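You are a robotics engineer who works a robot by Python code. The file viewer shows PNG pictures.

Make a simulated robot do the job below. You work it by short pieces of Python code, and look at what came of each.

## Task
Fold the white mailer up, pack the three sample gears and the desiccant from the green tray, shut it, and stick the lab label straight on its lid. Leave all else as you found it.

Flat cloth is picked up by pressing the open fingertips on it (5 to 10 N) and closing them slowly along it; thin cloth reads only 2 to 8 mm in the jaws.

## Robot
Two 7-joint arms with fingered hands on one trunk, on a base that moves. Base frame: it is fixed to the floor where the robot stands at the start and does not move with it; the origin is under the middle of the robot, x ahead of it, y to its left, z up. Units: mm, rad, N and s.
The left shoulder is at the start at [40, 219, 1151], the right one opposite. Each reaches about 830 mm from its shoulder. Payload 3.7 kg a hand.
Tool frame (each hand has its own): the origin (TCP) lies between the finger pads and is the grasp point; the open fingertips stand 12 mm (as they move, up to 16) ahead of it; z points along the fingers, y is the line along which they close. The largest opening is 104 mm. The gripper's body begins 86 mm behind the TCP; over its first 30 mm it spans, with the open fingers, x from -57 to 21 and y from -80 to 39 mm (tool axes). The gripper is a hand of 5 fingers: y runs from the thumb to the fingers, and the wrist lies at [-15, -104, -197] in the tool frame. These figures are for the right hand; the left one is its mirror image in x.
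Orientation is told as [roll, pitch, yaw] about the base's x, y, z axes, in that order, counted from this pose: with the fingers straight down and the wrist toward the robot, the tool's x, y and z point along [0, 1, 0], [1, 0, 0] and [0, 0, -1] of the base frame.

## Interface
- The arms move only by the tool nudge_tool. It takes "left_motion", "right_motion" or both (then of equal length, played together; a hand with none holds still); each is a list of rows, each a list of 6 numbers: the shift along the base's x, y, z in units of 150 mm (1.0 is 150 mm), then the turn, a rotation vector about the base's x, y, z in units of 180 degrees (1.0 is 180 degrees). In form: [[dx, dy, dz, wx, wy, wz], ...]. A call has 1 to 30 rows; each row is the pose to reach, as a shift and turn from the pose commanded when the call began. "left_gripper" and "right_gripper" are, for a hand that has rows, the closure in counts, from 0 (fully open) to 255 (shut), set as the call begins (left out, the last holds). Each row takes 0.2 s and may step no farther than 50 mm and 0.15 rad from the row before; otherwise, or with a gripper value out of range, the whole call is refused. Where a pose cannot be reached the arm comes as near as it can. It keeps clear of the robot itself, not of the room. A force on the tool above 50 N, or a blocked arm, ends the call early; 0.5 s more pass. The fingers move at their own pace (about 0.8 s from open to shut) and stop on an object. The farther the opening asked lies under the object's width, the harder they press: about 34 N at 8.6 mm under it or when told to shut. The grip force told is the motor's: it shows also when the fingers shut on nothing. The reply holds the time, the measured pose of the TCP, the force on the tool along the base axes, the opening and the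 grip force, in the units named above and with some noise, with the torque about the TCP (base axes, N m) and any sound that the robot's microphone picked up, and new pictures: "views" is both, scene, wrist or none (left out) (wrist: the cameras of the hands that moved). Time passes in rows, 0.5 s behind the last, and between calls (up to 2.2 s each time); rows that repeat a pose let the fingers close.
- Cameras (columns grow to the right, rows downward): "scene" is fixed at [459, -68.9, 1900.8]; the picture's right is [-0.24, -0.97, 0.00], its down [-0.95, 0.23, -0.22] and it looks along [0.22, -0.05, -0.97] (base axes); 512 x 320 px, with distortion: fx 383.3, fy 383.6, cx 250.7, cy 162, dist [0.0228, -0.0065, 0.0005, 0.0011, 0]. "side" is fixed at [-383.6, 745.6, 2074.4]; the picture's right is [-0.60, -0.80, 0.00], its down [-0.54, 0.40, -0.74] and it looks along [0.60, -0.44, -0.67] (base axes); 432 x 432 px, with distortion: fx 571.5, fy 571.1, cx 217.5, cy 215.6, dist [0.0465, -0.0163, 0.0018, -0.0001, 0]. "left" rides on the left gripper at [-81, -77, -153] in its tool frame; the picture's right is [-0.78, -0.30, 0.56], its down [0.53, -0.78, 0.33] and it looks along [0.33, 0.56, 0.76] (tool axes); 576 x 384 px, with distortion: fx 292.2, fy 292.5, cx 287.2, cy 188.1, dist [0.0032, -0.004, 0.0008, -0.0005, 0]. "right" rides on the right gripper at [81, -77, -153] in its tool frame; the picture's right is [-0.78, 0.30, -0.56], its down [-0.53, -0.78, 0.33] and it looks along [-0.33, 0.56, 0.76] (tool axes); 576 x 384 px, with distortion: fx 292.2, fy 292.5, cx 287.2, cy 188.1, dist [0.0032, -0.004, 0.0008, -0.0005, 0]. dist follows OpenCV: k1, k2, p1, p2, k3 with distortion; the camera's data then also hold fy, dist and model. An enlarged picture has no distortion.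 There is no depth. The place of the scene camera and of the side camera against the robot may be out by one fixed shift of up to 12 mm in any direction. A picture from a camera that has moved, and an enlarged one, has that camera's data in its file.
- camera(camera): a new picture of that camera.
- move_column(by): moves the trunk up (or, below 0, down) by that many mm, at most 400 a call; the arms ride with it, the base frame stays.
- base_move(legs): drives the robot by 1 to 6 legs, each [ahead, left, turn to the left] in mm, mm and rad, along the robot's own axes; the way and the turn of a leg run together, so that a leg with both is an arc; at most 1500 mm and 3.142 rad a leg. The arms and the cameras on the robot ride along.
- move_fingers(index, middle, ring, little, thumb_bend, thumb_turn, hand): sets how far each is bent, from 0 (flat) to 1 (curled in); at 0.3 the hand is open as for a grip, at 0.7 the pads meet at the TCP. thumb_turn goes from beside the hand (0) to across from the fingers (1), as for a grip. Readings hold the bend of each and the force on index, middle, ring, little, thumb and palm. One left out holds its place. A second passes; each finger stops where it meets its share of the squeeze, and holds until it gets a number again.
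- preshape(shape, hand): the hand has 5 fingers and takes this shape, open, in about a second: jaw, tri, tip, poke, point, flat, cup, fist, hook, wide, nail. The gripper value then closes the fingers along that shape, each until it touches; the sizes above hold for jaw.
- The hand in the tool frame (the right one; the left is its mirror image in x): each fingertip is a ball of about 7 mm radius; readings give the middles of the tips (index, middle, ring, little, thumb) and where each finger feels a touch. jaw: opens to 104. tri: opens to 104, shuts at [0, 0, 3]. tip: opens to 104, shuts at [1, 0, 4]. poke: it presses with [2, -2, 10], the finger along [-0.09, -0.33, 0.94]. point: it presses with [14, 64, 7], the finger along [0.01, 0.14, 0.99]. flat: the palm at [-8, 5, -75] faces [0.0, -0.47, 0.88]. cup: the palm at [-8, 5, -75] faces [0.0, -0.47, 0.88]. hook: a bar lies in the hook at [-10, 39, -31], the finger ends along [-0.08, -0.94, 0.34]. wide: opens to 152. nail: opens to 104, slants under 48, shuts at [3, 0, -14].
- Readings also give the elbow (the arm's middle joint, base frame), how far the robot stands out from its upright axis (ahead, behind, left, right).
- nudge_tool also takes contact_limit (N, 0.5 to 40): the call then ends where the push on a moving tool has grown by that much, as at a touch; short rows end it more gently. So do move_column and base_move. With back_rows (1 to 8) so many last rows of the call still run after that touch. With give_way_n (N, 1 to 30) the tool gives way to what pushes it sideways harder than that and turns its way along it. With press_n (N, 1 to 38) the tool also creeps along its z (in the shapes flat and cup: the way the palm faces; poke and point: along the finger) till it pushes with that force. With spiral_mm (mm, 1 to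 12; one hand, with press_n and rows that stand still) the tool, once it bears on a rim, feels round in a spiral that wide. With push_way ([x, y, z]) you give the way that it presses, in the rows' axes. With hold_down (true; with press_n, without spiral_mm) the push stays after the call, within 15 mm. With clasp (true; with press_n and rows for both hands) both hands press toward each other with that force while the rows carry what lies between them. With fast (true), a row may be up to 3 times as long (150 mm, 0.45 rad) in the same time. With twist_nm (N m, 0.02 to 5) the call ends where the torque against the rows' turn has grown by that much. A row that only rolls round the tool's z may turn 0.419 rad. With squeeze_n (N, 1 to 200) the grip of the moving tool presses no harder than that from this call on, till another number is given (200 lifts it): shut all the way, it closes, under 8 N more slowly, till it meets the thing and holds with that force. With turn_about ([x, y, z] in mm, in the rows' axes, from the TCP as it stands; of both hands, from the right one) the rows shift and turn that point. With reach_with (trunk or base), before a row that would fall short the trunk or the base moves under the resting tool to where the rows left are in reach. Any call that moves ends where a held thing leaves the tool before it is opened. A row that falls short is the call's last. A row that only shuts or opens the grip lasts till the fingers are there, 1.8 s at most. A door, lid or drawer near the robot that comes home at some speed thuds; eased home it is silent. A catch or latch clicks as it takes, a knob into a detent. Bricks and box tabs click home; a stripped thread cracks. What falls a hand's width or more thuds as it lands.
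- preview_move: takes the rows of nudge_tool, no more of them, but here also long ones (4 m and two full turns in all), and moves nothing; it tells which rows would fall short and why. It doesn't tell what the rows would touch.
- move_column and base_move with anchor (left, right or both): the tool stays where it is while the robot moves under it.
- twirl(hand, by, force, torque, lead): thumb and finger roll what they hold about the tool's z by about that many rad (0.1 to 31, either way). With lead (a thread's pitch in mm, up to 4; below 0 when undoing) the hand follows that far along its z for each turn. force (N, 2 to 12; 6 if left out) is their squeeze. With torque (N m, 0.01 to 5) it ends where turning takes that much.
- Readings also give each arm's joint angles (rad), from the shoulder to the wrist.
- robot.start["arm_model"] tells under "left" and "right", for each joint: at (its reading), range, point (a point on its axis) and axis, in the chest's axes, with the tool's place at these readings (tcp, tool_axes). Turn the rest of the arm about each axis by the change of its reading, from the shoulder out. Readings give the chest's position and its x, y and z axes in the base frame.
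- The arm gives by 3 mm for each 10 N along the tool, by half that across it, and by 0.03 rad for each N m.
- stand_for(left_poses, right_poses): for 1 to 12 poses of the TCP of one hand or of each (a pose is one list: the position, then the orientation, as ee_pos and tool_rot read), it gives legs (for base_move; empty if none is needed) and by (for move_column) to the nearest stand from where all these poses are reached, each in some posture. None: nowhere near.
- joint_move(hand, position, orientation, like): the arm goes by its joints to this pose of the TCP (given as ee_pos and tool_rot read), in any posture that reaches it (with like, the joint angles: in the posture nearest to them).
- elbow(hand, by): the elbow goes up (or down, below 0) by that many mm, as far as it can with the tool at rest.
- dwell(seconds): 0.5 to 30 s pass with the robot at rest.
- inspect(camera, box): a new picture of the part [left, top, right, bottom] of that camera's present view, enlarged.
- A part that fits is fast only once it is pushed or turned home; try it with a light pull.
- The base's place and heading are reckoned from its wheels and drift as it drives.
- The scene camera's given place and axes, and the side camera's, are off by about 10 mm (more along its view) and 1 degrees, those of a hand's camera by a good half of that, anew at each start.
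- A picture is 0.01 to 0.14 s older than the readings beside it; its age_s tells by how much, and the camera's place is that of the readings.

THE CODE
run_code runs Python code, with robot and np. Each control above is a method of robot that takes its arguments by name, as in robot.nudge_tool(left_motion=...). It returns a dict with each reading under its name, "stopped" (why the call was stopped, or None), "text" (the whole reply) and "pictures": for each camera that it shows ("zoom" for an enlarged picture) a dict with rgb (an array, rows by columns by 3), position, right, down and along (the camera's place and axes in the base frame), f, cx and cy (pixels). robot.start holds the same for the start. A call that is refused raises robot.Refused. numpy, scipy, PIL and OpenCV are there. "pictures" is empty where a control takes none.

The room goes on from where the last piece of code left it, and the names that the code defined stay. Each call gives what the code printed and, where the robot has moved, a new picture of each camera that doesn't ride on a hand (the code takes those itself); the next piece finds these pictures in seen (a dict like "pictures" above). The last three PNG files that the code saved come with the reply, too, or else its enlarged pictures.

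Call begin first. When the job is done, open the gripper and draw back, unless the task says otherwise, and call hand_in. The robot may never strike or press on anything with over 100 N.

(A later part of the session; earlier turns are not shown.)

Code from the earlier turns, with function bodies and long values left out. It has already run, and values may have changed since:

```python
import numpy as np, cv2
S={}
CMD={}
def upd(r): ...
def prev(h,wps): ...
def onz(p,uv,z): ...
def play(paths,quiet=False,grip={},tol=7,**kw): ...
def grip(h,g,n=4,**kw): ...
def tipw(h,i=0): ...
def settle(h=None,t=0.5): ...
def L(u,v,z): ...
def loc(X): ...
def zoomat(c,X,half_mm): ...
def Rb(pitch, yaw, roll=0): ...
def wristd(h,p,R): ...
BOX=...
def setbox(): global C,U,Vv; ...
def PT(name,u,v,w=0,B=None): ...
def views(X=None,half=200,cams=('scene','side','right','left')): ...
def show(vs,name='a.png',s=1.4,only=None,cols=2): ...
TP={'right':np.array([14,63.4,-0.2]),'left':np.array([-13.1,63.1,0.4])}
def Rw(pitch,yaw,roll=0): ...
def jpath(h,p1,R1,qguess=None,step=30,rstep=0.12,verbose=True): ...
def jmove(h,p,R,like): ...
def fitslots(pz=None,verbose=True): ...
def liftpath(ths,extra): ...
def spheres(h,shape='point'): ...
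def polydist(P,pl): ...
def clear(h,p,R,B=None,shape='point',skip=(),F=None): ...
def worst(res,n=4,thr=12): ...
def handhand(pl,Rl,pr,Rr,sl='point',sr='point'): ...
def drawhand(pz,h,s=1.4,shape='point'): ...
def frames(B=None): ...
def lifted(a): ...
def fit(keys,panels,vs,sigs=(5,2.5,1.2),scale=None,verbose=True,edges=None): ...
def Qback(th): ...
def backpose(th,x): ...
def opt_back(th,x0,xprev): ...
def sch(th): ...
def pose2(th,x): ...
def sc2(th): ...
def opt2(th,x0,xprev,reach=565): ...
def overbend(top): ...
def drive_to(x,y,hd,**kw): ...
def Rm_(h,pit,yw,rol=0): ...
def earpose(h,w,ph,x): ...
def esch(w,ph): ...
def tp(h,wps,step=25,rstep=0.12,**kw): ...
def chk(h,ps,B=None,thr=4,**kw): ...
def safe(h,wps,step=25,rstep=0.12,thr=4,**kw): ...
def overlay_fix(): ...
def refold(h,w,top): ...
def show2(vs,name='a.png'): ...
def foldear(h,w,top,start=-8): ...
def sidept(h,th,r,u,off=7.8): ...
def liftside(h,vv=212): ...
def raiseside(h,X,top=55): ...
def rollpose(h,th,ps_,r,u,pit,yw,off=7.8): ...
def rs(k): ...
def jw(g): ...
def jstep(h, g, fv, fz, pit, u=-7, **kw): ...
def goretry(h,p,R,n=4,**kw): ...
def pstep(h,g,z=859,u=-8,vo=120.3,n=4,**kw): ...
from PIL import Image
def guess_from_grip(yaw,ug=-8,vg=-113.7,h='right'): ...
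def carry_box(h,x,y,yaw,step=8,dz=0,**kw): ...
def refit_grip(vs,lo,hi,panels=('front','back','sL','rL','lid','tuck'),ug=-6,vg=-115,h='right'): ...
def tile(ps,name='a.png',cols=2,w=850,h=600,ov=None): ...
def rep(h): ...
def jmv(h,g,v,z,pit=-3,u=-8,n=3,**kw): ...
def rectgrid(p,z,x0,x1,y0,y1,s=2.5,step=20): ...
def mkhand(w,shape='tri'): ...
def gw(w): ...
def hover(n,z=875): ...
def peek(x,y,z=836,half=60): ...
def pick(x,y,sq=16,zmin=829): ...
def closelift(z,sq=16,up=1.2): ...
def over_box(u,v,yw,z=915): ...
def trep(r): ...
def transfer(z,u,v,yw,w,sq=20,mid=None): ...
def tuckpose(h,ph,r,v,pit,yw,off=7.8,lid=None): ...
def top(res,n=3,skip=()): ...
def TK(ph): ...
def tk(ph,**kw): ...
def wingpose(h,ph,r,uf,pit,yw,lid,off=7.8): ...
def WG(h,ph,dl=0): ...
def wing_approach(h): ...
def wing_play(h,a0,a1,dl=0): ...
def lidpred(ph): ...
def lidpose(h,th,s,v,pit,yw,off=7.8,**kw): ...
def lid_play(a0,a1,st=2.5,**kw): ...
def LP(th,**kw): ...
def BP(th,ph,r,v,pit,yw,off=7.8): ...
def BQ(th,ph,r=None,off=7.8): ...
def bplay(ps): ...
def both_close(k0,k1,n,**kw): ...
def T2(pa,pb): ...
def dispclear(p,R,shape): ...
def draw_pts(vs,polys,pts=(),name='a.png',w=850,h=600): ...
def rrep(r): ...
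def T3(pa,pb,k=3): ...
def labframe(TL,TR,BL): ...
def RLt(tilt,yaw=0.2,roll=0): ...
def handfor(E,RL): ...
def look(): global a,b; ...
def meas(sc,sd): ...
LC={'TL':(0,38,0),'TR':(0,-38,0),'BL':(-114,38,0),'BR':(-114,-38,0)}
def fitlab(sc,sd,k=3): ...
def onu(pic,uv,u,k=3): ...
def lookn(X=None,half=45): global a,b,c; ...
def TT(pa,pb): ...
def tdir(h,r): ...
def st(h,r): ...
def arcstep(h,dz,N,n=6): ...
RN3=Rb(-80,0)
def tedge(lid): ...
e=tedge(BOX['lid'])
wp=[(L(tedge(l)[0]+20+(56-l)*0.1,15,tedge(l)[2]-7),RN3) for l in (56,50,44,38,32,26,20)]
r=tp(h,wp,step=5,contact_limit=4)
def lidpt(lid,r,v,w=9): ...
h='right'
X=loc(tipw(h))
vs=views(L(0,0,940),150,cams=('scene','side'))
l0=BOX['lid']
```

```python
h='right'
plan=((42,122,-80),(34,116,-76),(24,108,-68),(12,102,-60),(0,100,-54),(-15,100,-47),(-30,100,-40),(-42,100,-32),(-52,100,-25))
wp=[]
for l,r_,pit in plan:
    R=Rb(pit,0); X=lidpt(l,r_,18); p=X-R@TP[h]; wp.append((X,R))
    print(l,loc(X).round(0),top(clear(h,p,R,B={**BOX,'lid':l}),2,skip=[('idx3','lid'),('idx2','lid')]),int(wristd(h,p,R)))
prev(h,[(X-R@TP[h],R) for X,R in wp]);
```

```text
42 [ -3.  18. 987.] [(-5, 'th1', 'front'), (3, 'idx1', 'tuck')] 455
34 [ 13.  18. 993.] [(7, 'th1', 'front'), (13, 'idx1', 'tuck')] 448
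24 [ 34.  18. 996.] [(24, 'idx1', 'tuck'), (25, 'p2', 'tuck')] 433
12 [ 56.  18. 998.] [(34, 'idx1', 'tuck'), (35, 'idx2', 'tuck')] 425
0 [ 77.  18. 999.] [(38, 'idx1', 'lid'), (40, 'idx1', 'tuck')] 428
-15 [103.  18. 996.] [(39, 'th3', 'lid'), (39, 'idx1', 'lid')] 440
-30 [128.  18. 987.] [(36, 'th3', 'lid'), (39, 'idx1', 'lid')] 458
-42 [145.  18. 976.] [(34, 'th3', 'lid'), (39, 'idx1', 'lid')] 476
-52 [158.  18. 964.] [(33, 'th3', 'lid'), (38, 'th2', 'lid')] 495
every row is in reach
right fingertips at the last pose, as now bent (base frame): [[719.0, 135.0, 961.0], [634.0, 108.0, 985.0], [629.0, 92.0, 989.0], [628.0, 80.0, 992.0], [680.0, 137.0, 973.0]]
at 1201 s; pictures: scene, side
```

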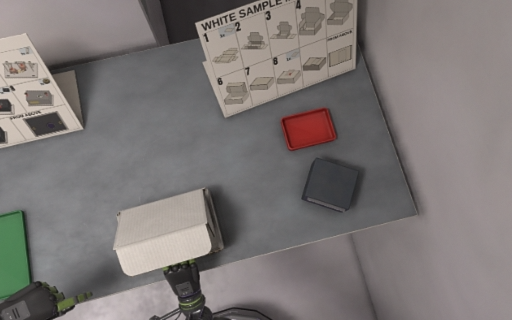

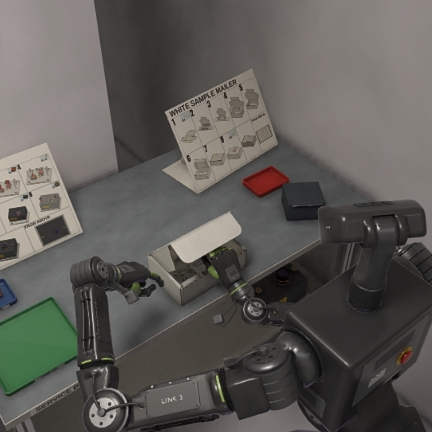

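```python
h='right'; r=upd(robot.dwell(seconds=0.5)); st(h,r); print(S['right_finger forces'])
r=tp(h,[(L(-2,18,996),Rb(-77,0)),(L(13,18,997),Rb(-73,0))]+wp[2:5],step=5,rstep=0.05,contact_limit=5); st(h,r)
if not r['stopped']:
    r=tp(h,wp[5:8],step=5,rstep=0.05,contact_limit=5); st(h,r)
lookn(L(40,0,930),170)
```

```text
right - tip [ -4.4  16.6 980.7] F [ 0.2 -0.4  0.2] ff 0.0 touch None 
[0.0, 0.0, 0.0, 0.2, 0.0, 0.0]
right - tip [ 79.3  16.2 996.3] F [-0.7 -0.7  0.2] ff 1.1 touch [ 8.3 -3.9  2.7] 
right - tip [148.2  15.5 974.4] F [-0.9  0.1  0.4] ff 1.4 touch [ 7.7  1.1 -2. ]
at 1211 s; pictures: scene, side, a.png
```

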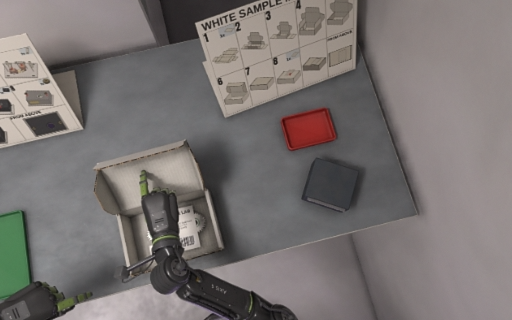

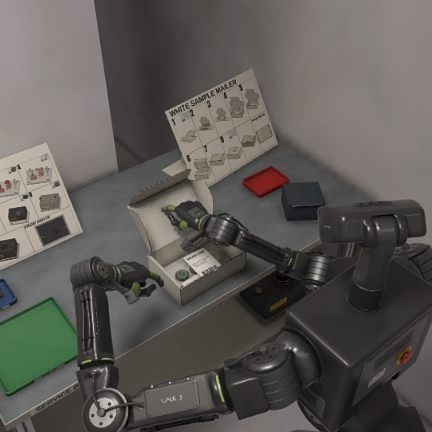

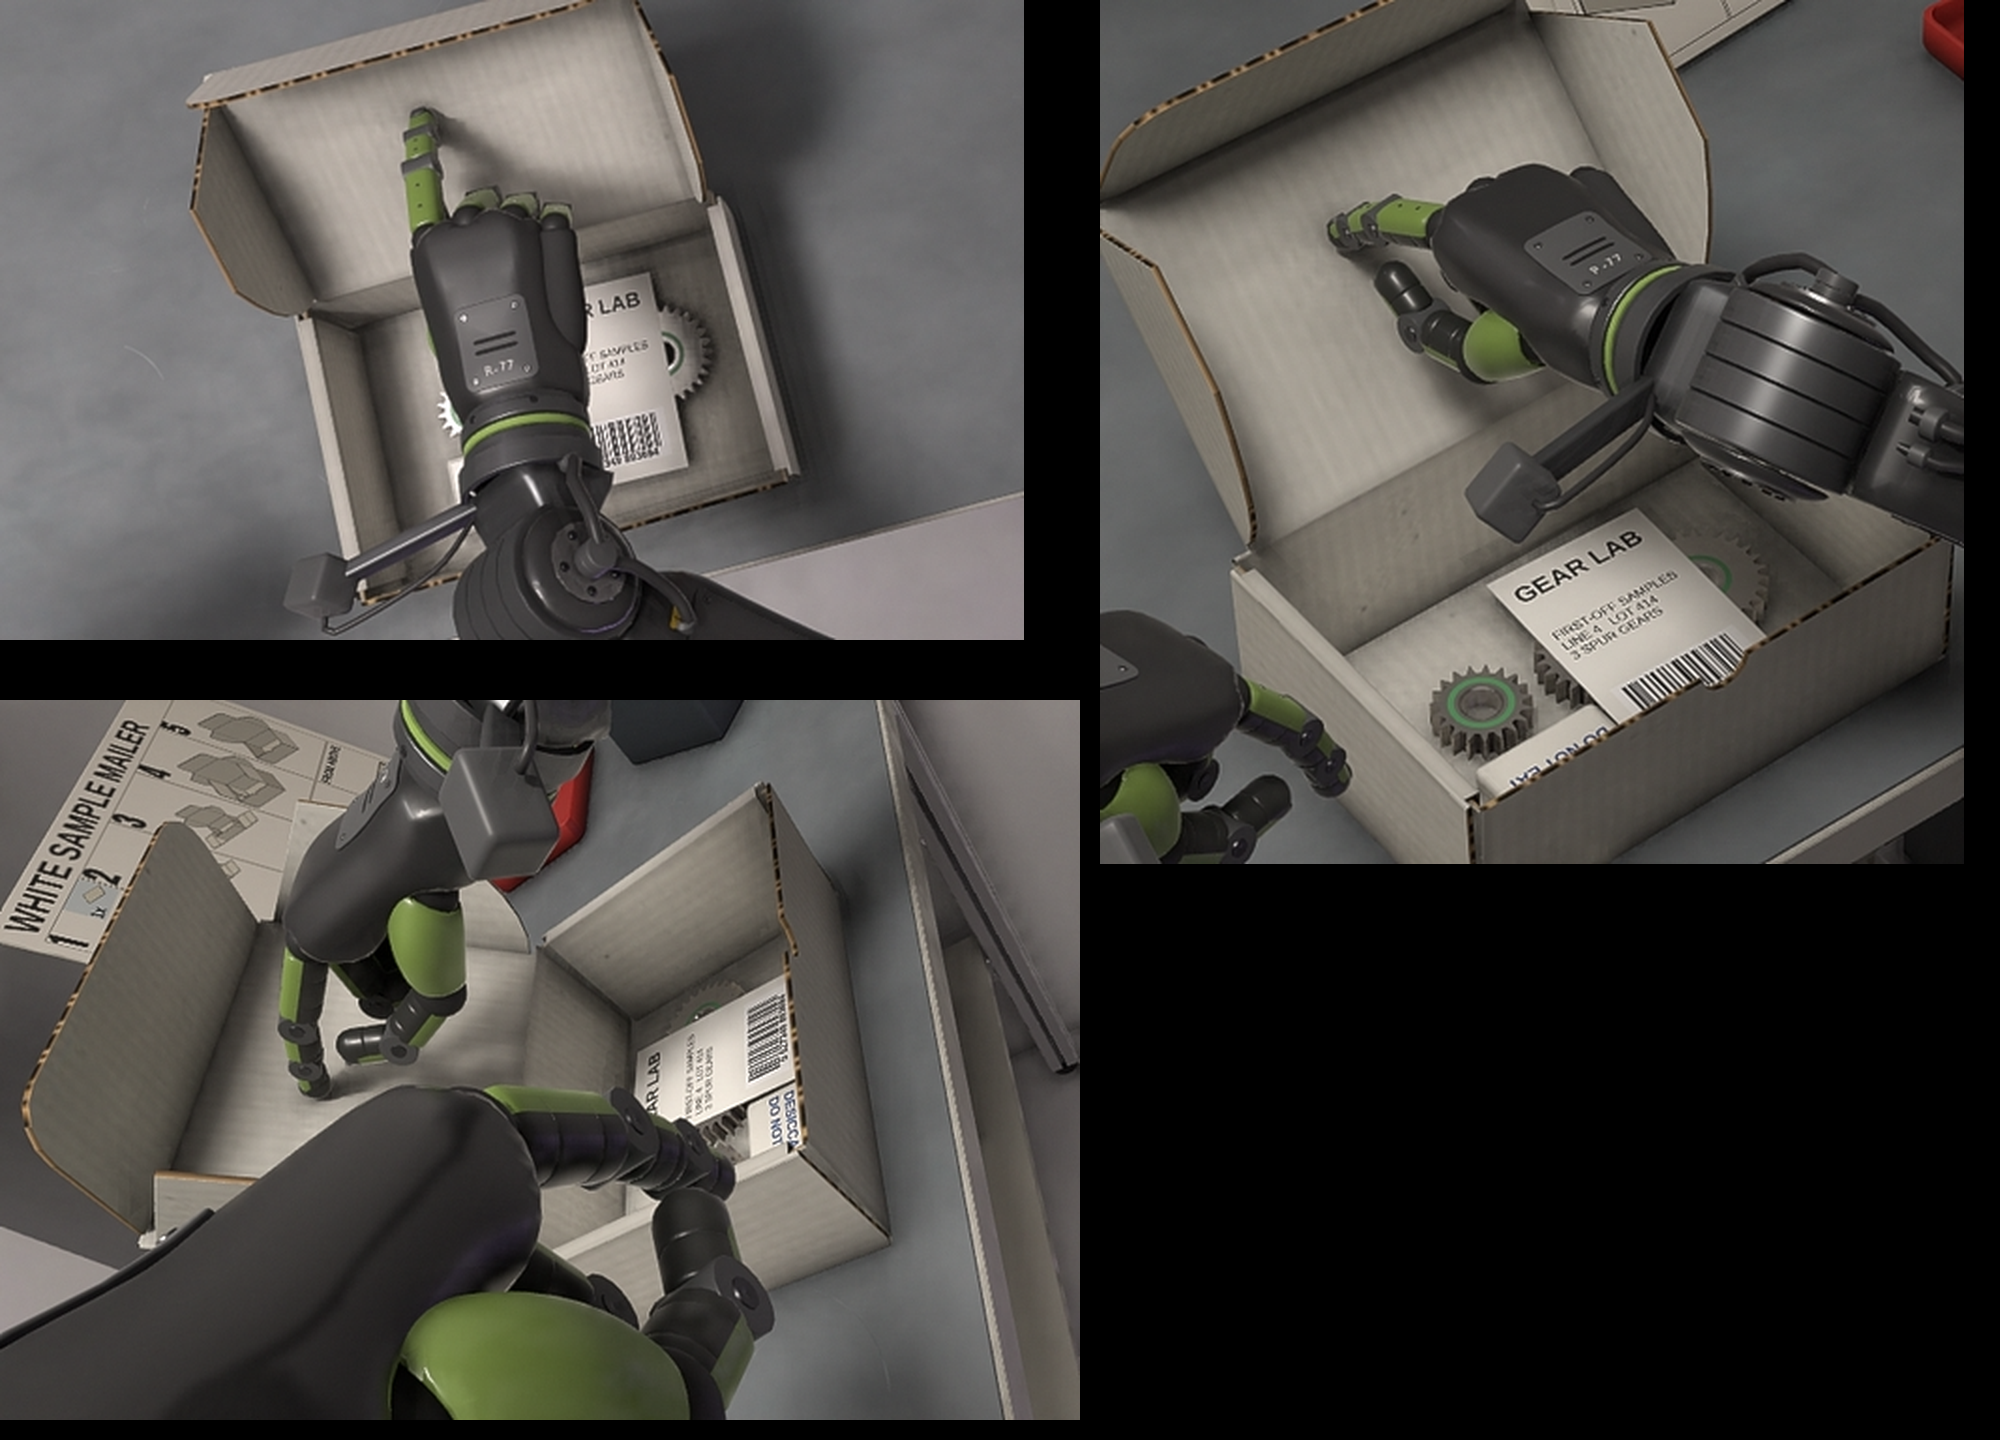

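```python
h='right'
r=tp(h,wp[8:9],step=5,rstep=0.05,contact_limit=5); st(h,r); upd(robot.dwell(seconds=1.5))
r=tp(h,[wp[7],wp[6],wp[5],wp[4]],step=8,rstep=0.06); st(h,r)
r=tp(h,[(L(0,0,1010),Rb(-50,0)),(L(-60,-40,1020),Rb(-45,10)),(L(-80,-190,1000),Rb(-20,45))],step=20); upd(robot.dwell(seconds=0.5))
BOX.update(lid=-28,tuck=78,wL=80,wR=80)
vs=views(L(40,0,930),190,cams=('scene','side'))
fit(['lid','tuck'],['lid','tuck'],vs); fit(['lid','tuck','wL','wR','back'],['lid','tuck','wL','wR'],vs)
show(vs,s=2)
```

```text
right - tip [158.9  18.5 962.9] F [-0.6 -0.3  1.6] ff 1.4 touch [ 7.7 -1.4 -1.2] 
right - tip [ 79.6  18.6 996.2] F [ 0.5  0.5 -0.4] ff 0.1 touch None 
{'lid': -26.4, 'tuck': 73.2} score 847
{'lid': -20.2, 'tuck': 72.0, 'wL': 80.3, 'wR': 81.3, 'back': 83.4} score 1576
at 1221 s; pictures: scene, side
```

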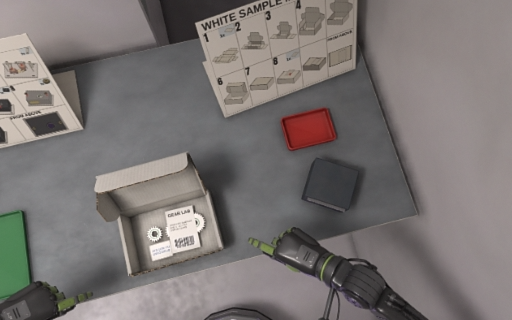

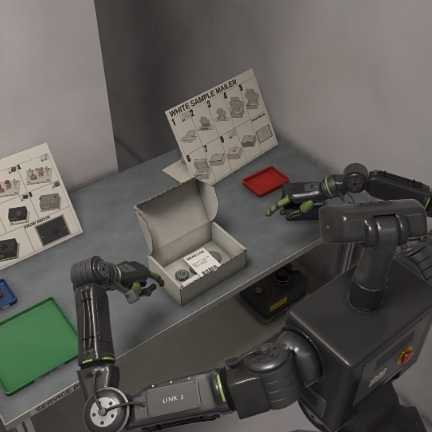

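```python
show(vs,name='c.png',s=2)
a=zoomat('scene',L(0,-10,835),85); b=zoomat('side',L(0,-10,840),85)
Image.fromarray(a['rgb']).resize((1536,960),Image.LANCZOS).save('a.png')
Image.fromarray(b['rgb']).resize((1296,1296),Image.LANCZOS).save('b.png')
```

```text
at 1221 s; pictures: a.png, b.png
```

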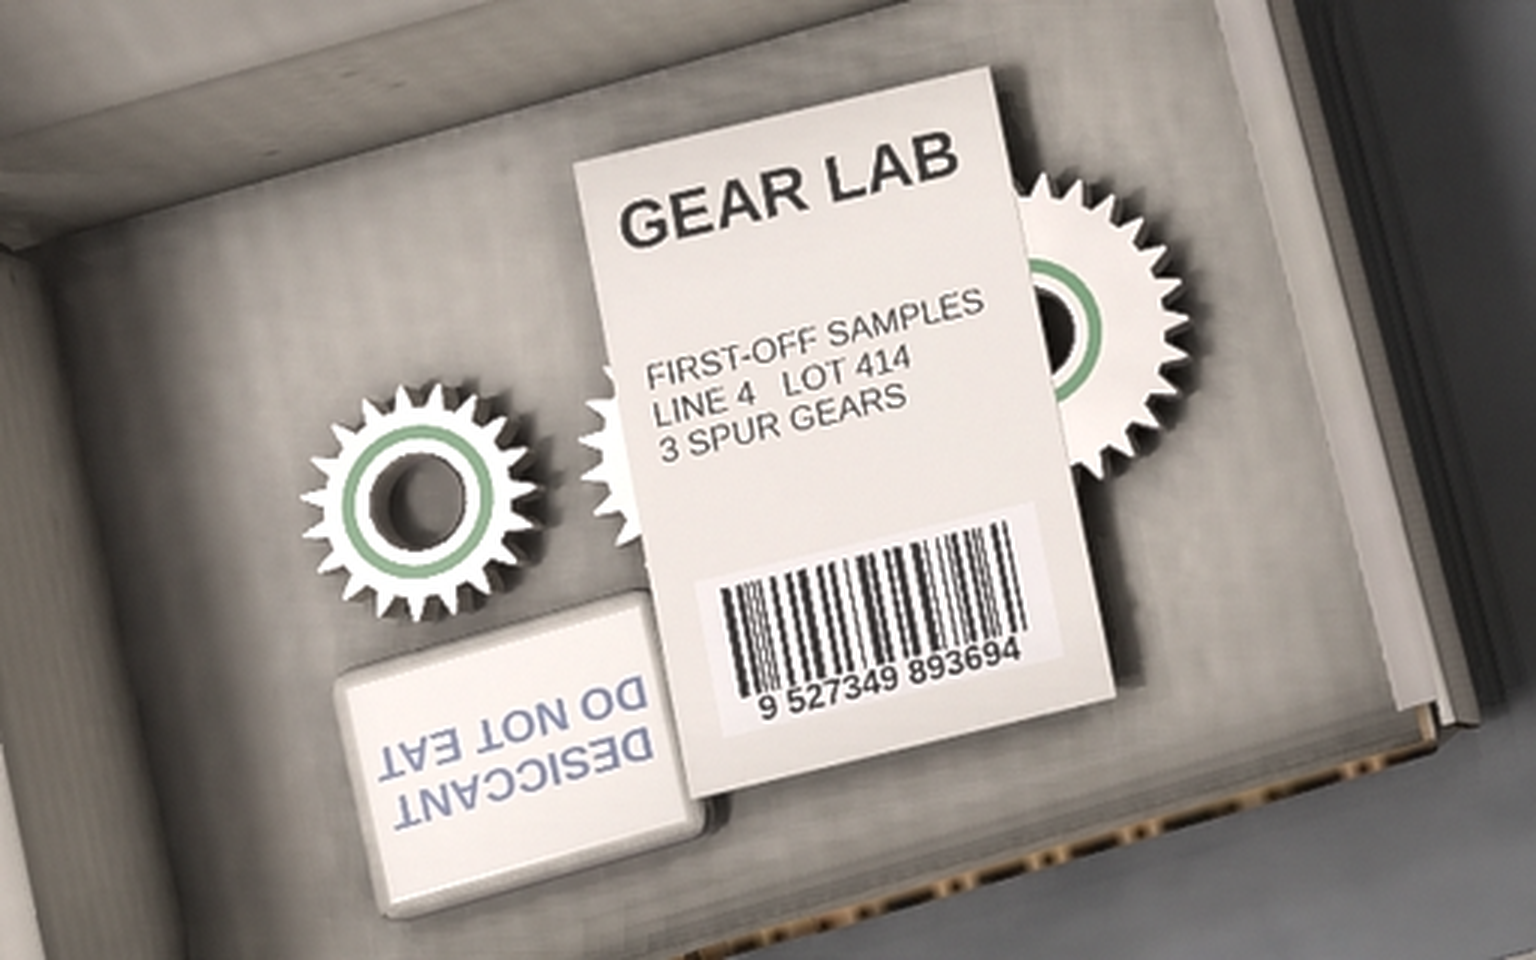

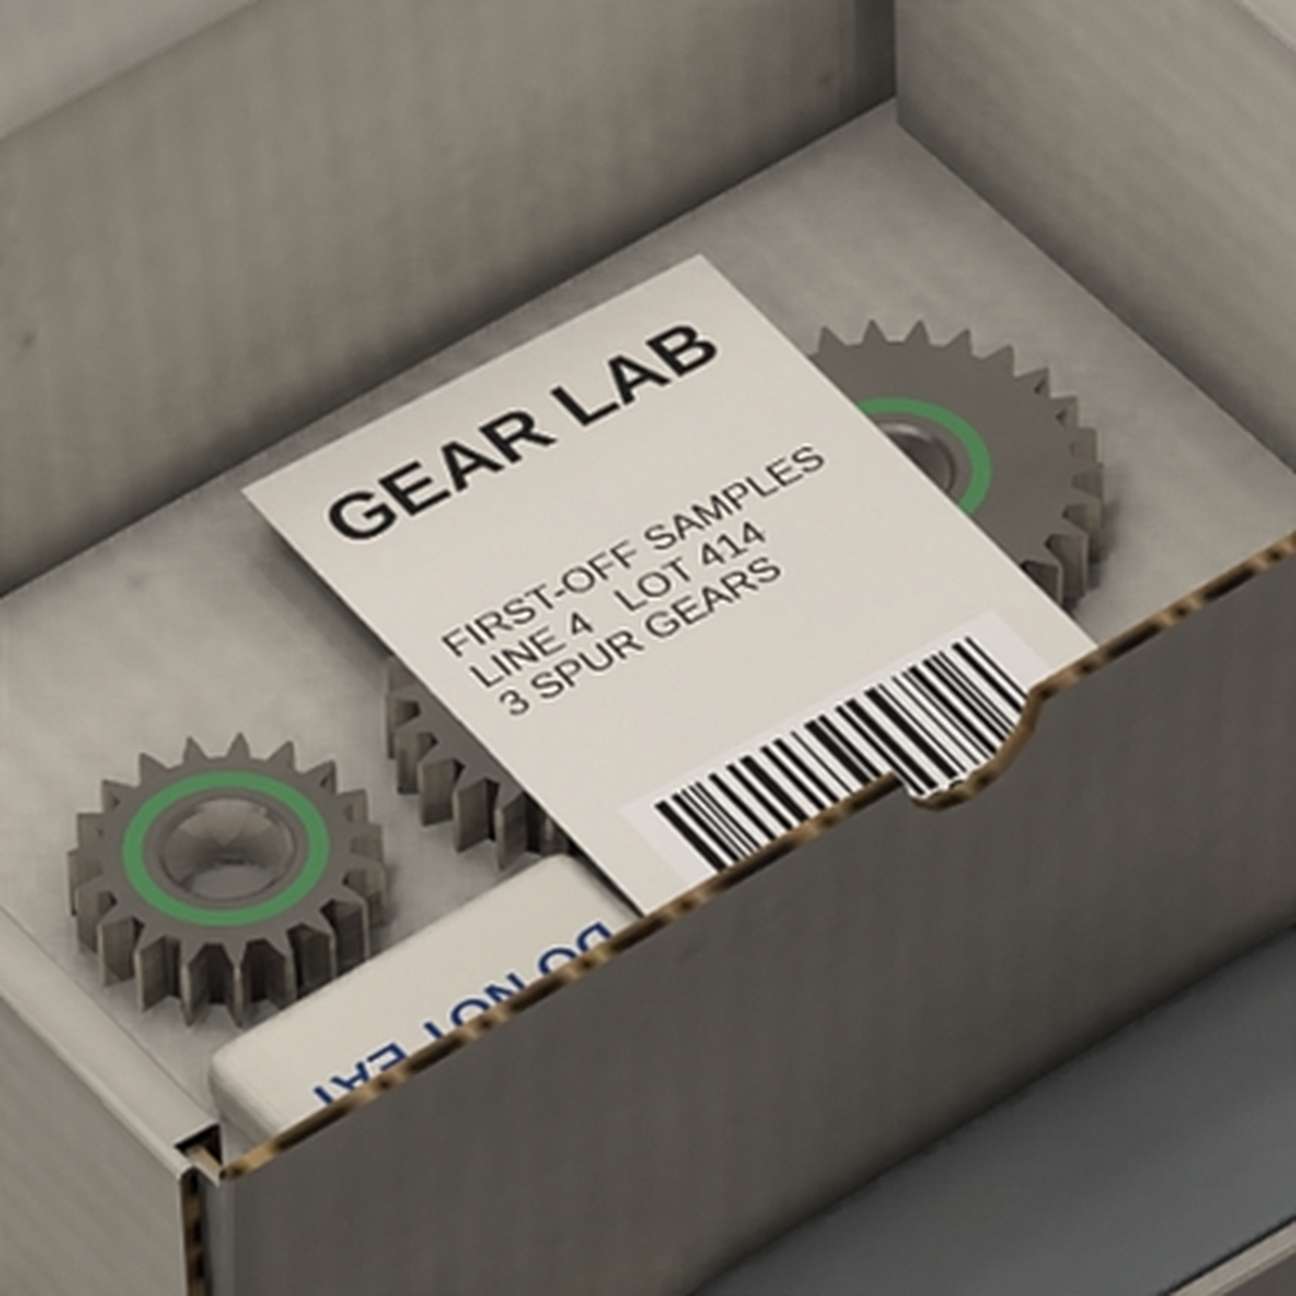

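```python
E0,RL0=fitlab({'TL':(574,162),'TR':(989,66),'BL':(692,797),'BR':(1116,697)},{'TL':(243,490),'TR':(700,254)})
for k,v in LC.items(): print(k,loc(E0+RL0@np.array(v)).round(1))
def oz(uv,z,pic=None): return loc(onz(a if pic is None else pic,np.array([uv],float)/3-1/3,z)[0]).round(1)
print('small gear',T3((418,501),(226,849))[0].round(1),loc(T3((418,501),(226,849))[0]).round(1), oz((301,498),837))
print('big gear centre',oz((1030,332),837),'tips',oz((1190,317),837),oz((1045,173),837),oz((1098,481),837))
print('mid gear tips',oz((579,440),837),oz((603,365),837),oz((616,547),837))
print('desiccant',[oz(x,833) for x in ((335,680),(645,590),(707,830),(385,917))])
```

```text
edge [ 63.8 -27.  833.1] yaw -2.68 tilt -0.6 roll -0.1 res 0.77
TL [ 65.6  11.  833. ]
TR [ 62.  -64.9 833.2]
BL [-48.3  16.3 831.9]
BR [-51.9 -59.6 832.1]
small gear [573.  161.9 832.6] [ 14.8  51.  832.6] [ 20.5  69.9 837. ]
big gear centre [ 13.5 -60.8 837. ] tips [  8.3 -88.9 837. ] [ 40.2 -70.2 837. ] [-15.1 -66.1 837. ]
mid gear tips [ 17.   20.5 837. ] [ 28.6  13.4 837. ] [ -3.   18.4 837. ]
desiccant [array([-11.5,  71.8, 833. ]), array([-11.3,  15.9, 833. ]), array([-54.4,  14.8, 833. ]), array([-53.4,  72.1, 833. ])]
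at 1221 s; pictures: none, as the robot has not moved
```

```python
import linecache
ks=sorted([k for k in linecache.cache if str(k).startswith('code') and str(k)[4:].isdigit()],key=lambda k:int(k[4:]))
print(len(ks),ks[:2],ks[-2:])
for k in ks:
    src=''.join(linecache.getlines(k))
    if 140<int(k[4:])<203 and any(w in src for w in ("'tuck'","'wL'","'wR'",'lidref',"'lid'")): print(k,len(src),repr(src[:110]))
```

```text
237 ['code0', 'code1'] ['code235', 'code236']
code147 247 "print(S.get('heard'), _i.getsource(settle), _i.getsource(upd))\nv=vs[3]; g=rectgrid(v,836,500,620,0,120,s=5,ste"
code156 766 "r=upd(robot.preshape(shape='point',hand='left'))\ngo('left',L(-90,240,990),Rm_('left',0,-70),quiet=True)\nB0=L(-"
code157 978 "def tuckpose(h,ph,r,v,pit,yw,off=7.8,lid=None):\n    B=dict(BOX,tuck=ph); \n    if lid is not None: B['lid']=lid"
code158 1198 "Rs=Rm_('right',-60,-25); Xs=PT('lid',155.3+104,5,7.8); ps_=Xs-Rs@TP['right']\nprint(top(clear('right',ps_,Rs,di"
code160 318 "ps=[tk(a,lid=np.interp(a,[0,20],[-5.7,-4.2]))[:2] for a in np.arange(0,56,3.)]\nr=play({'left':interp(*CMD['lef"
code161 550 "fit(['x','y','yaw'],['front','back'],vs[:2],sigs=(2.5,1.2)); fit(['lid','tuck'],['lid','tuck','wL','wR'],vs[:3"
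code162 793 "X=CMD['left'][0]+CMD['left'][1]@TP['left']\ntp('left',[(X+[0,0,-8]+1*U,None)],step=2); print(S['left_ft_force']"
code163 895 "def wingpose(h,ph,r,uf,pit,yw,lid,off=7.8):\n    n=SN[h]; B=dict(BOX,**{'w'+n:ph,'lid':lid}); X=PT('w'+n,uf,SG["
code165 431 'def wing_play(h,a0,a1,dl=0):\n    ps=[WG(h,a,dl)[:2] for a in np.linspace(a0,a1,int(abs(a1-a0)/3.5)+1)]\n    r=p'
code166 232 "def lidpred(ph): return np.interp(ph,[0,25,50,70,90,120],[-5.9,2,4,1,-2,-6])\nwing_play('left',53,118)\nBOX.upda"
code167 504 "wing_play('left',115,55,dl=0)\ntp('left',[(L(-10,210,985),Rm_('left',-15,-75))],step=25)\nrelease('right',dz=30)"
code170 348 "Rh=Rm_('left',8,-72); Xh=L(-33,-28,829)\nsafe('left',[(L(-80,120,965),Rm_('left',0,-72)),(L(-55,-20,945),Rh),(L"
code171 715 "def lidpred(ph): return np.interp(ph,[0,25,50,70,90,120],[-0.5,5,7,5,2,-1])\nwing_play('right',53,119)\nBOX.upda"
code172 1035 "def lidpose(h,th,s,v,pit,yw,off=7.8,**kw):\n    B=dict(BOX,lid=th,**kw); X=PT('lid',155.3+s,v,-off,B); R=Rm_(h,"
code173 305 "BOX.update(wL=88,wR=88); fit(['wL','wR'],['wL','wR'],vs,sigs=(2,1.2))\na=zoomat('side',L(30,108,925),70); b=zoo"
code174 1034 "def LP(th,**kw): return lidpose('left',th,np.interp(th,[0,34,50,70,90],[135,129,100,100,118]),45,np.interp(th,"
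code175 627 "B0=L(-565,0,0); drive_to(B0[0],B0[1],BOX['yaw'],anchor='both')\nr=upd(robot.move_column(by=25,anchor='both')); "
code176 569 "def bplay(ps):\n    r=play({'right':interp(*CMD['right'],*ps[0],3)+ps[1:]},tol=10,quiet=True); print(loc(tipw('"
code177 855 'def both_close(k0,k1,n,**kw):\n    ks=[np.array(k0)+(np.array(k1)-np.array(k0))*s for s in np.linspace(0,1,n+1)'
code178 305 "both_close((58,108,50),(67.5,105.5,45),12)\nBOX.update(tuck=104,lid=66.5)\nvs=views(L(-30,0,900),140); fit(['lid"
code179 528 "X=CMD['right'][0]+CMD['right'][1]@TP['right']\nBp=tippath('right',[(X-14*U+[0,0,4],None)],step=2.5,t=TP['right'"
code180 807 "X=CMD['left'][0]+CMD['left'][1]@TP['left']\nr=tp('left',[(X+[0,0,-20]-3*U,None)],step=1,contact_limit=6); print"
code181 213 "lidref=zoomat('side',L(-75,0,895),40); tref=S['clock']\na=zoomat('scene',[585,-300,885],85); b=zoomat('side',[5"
at 1221 s; pictures: none, as the robot has not moved
```

```python
h='right'; RD=Rm_(h,8,-80)
for X in (L(-33,45,838),L(-33,72,838)): print(top(clear(h,X-RD@TP[h],RD),3,skip=[('idx3','base')]),wristd(h,X-RD@TP[h],RD))
safe(h,[(L(-50,-100,985),Rm_(h,0,-70)),(L(-33,45,950),RD),(L(-33,45,855),RD)],step=20,thr=5); upd(robot.dwell(seconds=0.5)); print(loc(tipw(h)))
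r=tp(h,[(L(-33,45,826),RD)],step=1.2,contact_limit=1.5); st(h,r)
lookn(L(-20,30,835),70)
```

```text
[(11, 'idx3', 'table'), (20, 'th1', 'front'), (22, 'idx2', 'base')] 518.1833712498183
[(11, 'idx3', 'table'), (20, 'th1', 'front'), (22, 'idx2', 'base')] 524.952010831453
 path check right clear
[-27.23  45.04 853.8 ]
right stop tip [-30.2  44.3 840.5] F [-1.  -0.8  0.5] ff 0.9 touch [-0.2  0.1 -6.3]
at 1230 s; pictures: scene, side, a.png
```

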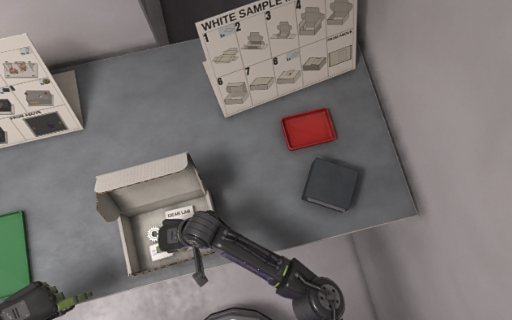

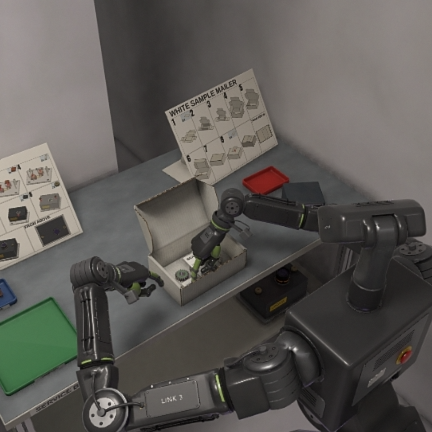

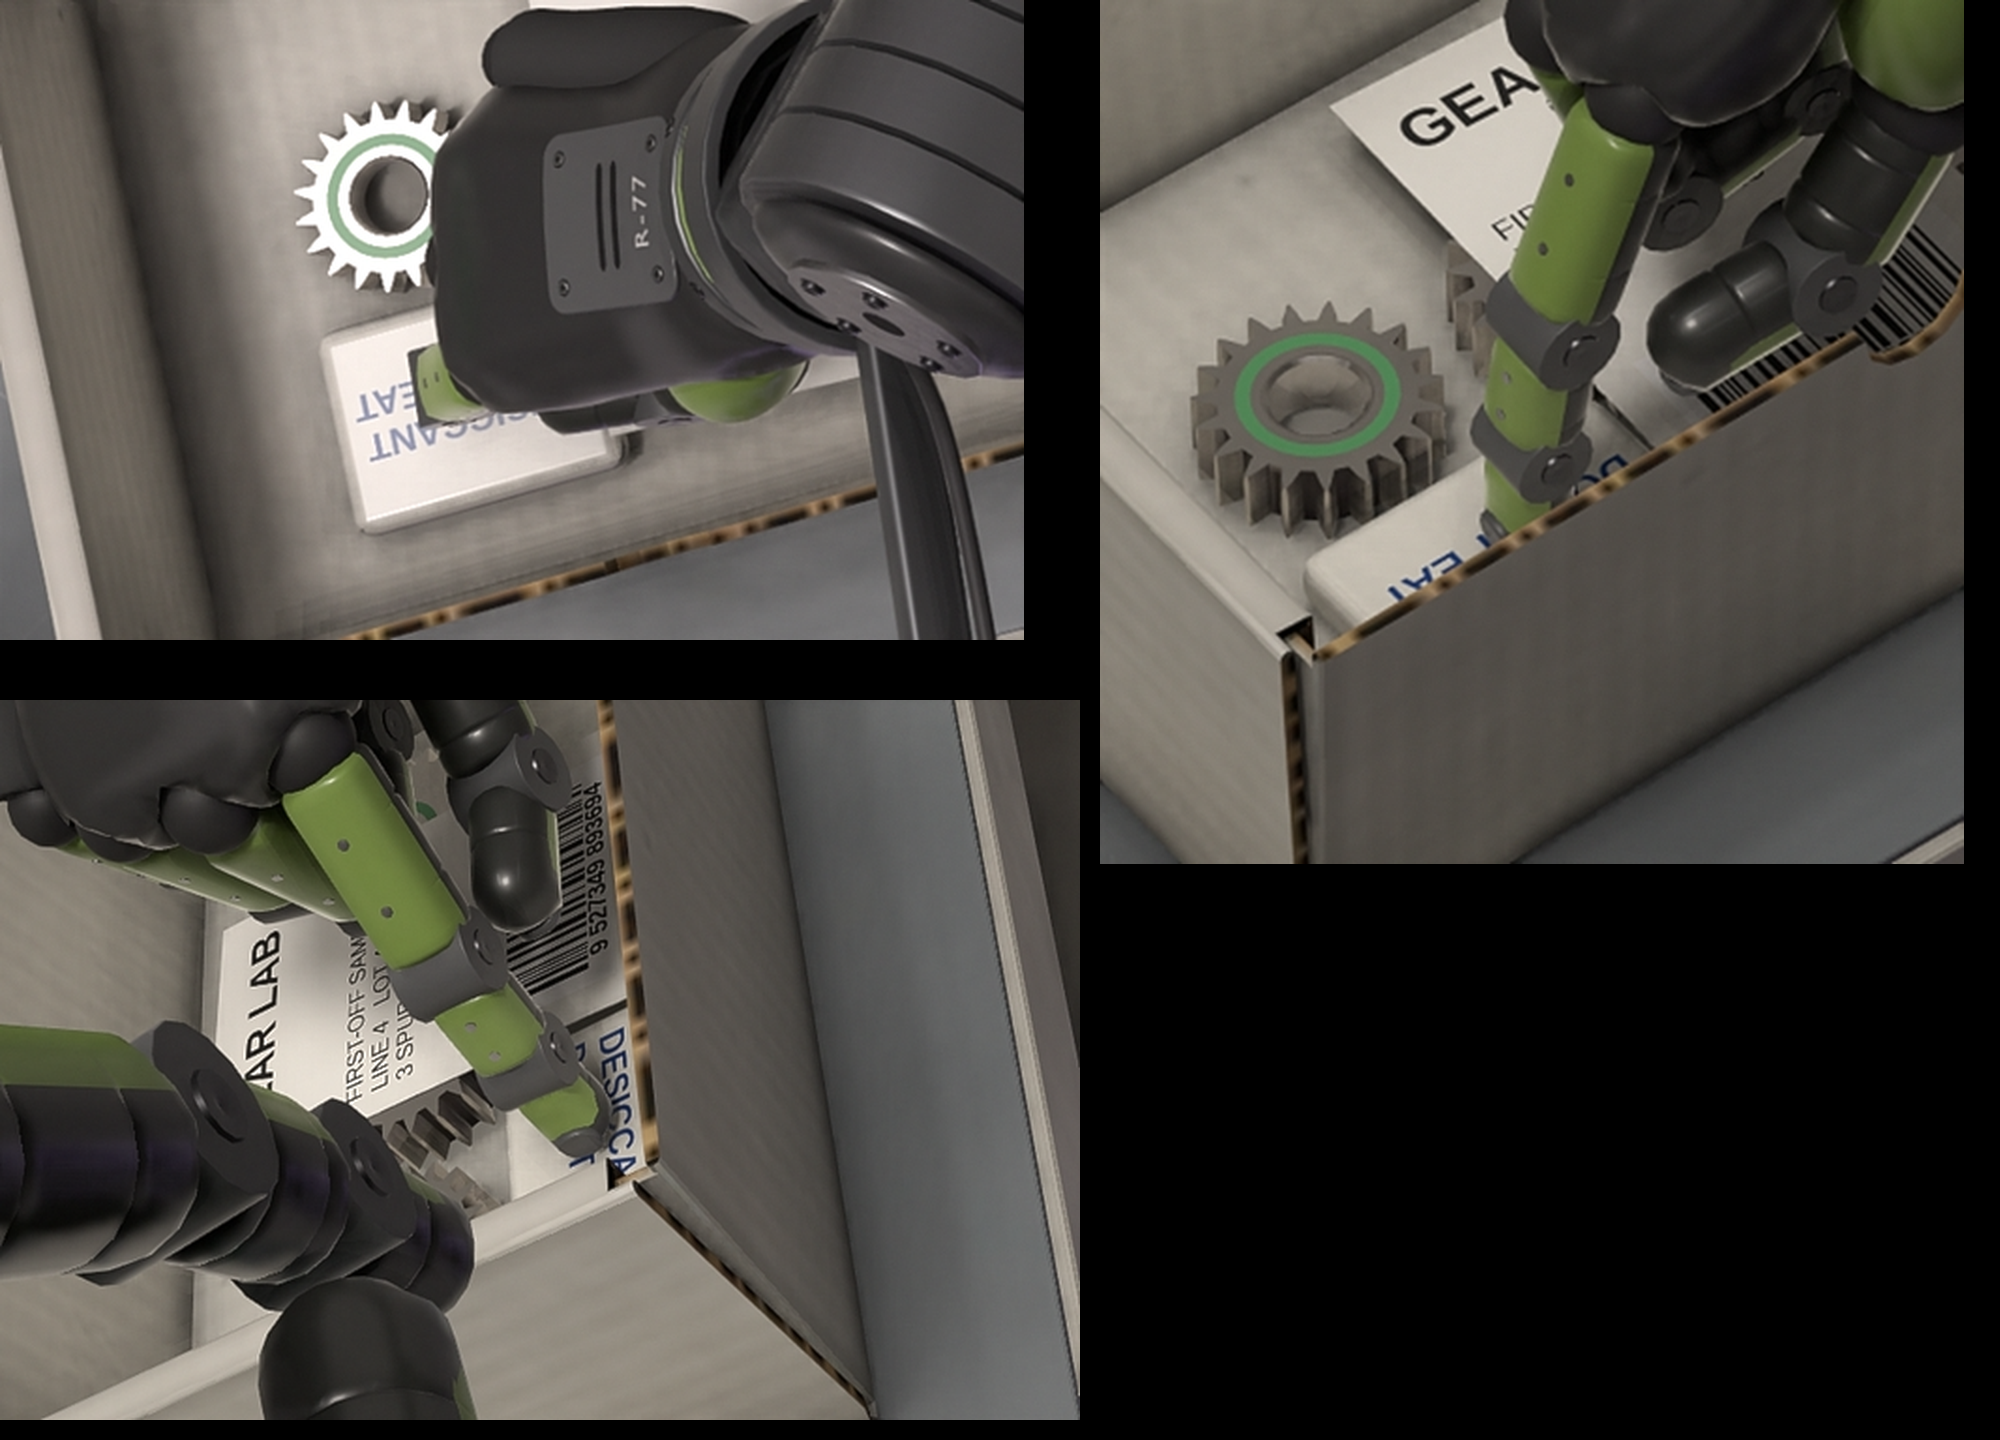

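```python
h='right'; p,R=CMD[h]
r=play({h:[(p,R)]*2+[(p+(28*Vv-2*U)*i/14,R) for i in range(1,15)]+[(p+28*Vv-2*U,R)]*2},press_n=2,push_way=[0,0,-1],quiet=True); st(h,r)
X=loc(tipw(h)); r=tp(h,[(L(X[0],X[1],X[2]+20),RD)],step=4,tol=15); settle(h)
safe(h,[(L(-33,60,950),RD),(L(-50,-100,985),Rm_(h,0,-70)),(L(-70,-200,1000),Rm_(h,-10,-60))],step=25,thr=3); upd(robot.dwell(seconds=0.5))
a=zoomat('scene',L(0,-10,835),85); b=zoomat('side',L(0,-10,840),85)
Image.fromarray(a['rgb']).resize((1536,960),Image.LANCZOS).save('a.png')
```

```text
right - tip [-32.9  73.2 839.3] F [0.1 0.3 1.8] ff 2.5 touch [-0.4  3.5 -6.5] 
 path check right clear
at 1241 s; pictures: scene, side, a.png
```

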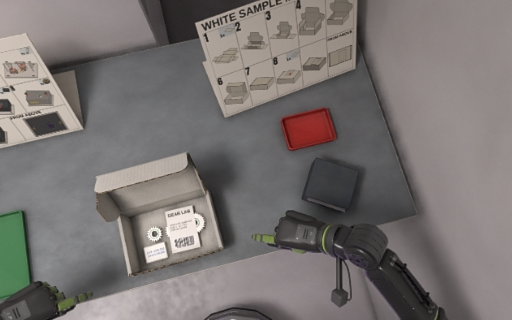

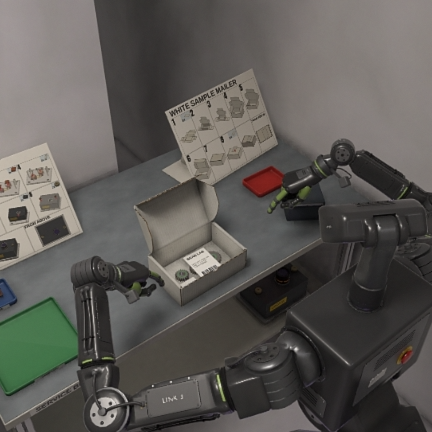

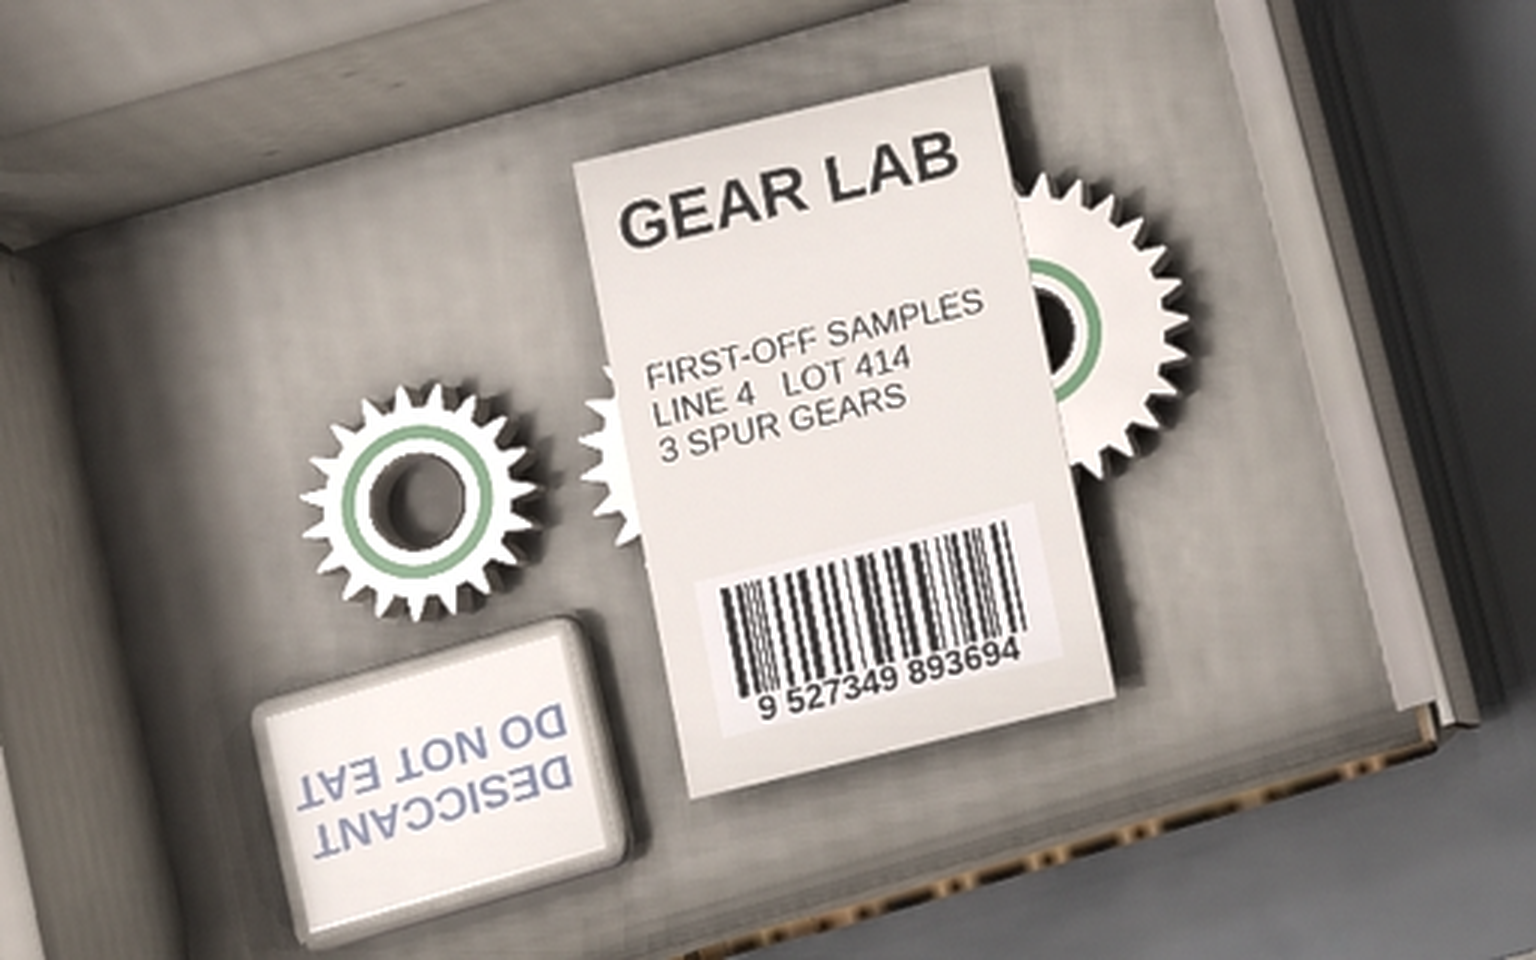

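```python
h='right'
safe(h,[(L(-50,-100,985),Rm_(h,0,-70)),(L(-35,58,950),RD),(L(-35,58,852),RD)],step=25,thr=5); upd(robot.dwell(seconds=0.5))
r=tp(h,[(L(-35,58,826),RD)],step=1.2,contact_limit=2); st(h,r)
p,R=CMD[h]
r=play({h:[(p,R)]*4+[(p+(18*Vv)*i/12,R) for i in range(1,13)]+[(p+18*Vv,R)]*2},press_n=2.5,push_way=[0,0,-1],quiet=True); st(h,r)
X=loc(tipw(h)); r=tp(h,[(L(X[0],X[1],X[2]+20),RD)],step=4,tol=15); settle(h)
safe(h,[(L(-33,60,950),RD),(L(-50,-100,985),Rm_(h,0,-70)),(L(-70,-200,1000),Rm_(h,-10,-60))],step=25,thr=3); upd(robot.dwell(seconds=0.5))
upd(robot.preshape(shape='tri',hand='left')); settle('left'); print(S['left_fingertips'],S['left_width'])
for w in (92,86,76,70):
    grip('left',gw(w),n=3); print(w,gw(w),S['left_width'],S['left_fingertips'],S['left_bend'])
a=zoomat('scene',L(0,-10,835),85); b=zoomat('side',L(0,-10,840),85)
Image.fromarray(a['rgb']).resize((1536,960),Image.LANCZOS).save('a.png')
```

```text
path check right clear
right stop tip [-34.6  60.8 839.5] F [ 0.5  0.4 -0.3] ff 0.5 touch [ 0.2 -0.5 -7.3] 
right - tip [-35.7  78.6 839. ] F [-0.1 -0.8  3.4] ff 3.4 touch [ 0.8  2.  -5.1] 
 path check right clear
[[-9.3, 58.6, 3.1], [9.3, 58.5, 3.8], [25.4, -7.6, -55.3], [37.0, -8.3, -62.2], [0.2, -59.9, 1.4]] 103.9
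92 29 91.7 [[-8.8, 53.5, 4.2], [8.9, 54.8, 3.5], [25.4, -7.6, -55.3], [37.0, -8.3, -62.2], [0.2, -53.0, 3.8]] [0.35, 0.34, 0.95, 0.96, 0.35, 0.98]
86 44 86.0 [[-9.1, 49.9, 3.6], [9.0, 49.7, 4.1], [25.4, -7.6, -55.3], [35.8, -8.2, -62.0], [0.0, -50.6, 3.1]] [0.37, 0.37, 0.95, 0.96, 0.38, 0.98]
76 69 77.5 [[-9.7, 45.0, 4.1], [9.2, 45.2, 3.0], [25.1, -7.4, -55.0], [35.8, -8.2, -62.0], [-0.3, -45.0, 2.1]] [0.4, 0.41, 0.95, 0.96, 0.41, 0.99]
70 83 72.3 [[-8.6, 42.8, 4.1], [8.7, 42.5, 4.7], [25.6, -7.0, -55.6], [35.8, -8.2, -62.0], [-0.2, -43.1, 3.3]] [0.42, 0.43, 0.95, 0.96, 0.42, 0.99]
at 1264 s; pictures: scene, side, a.png
```

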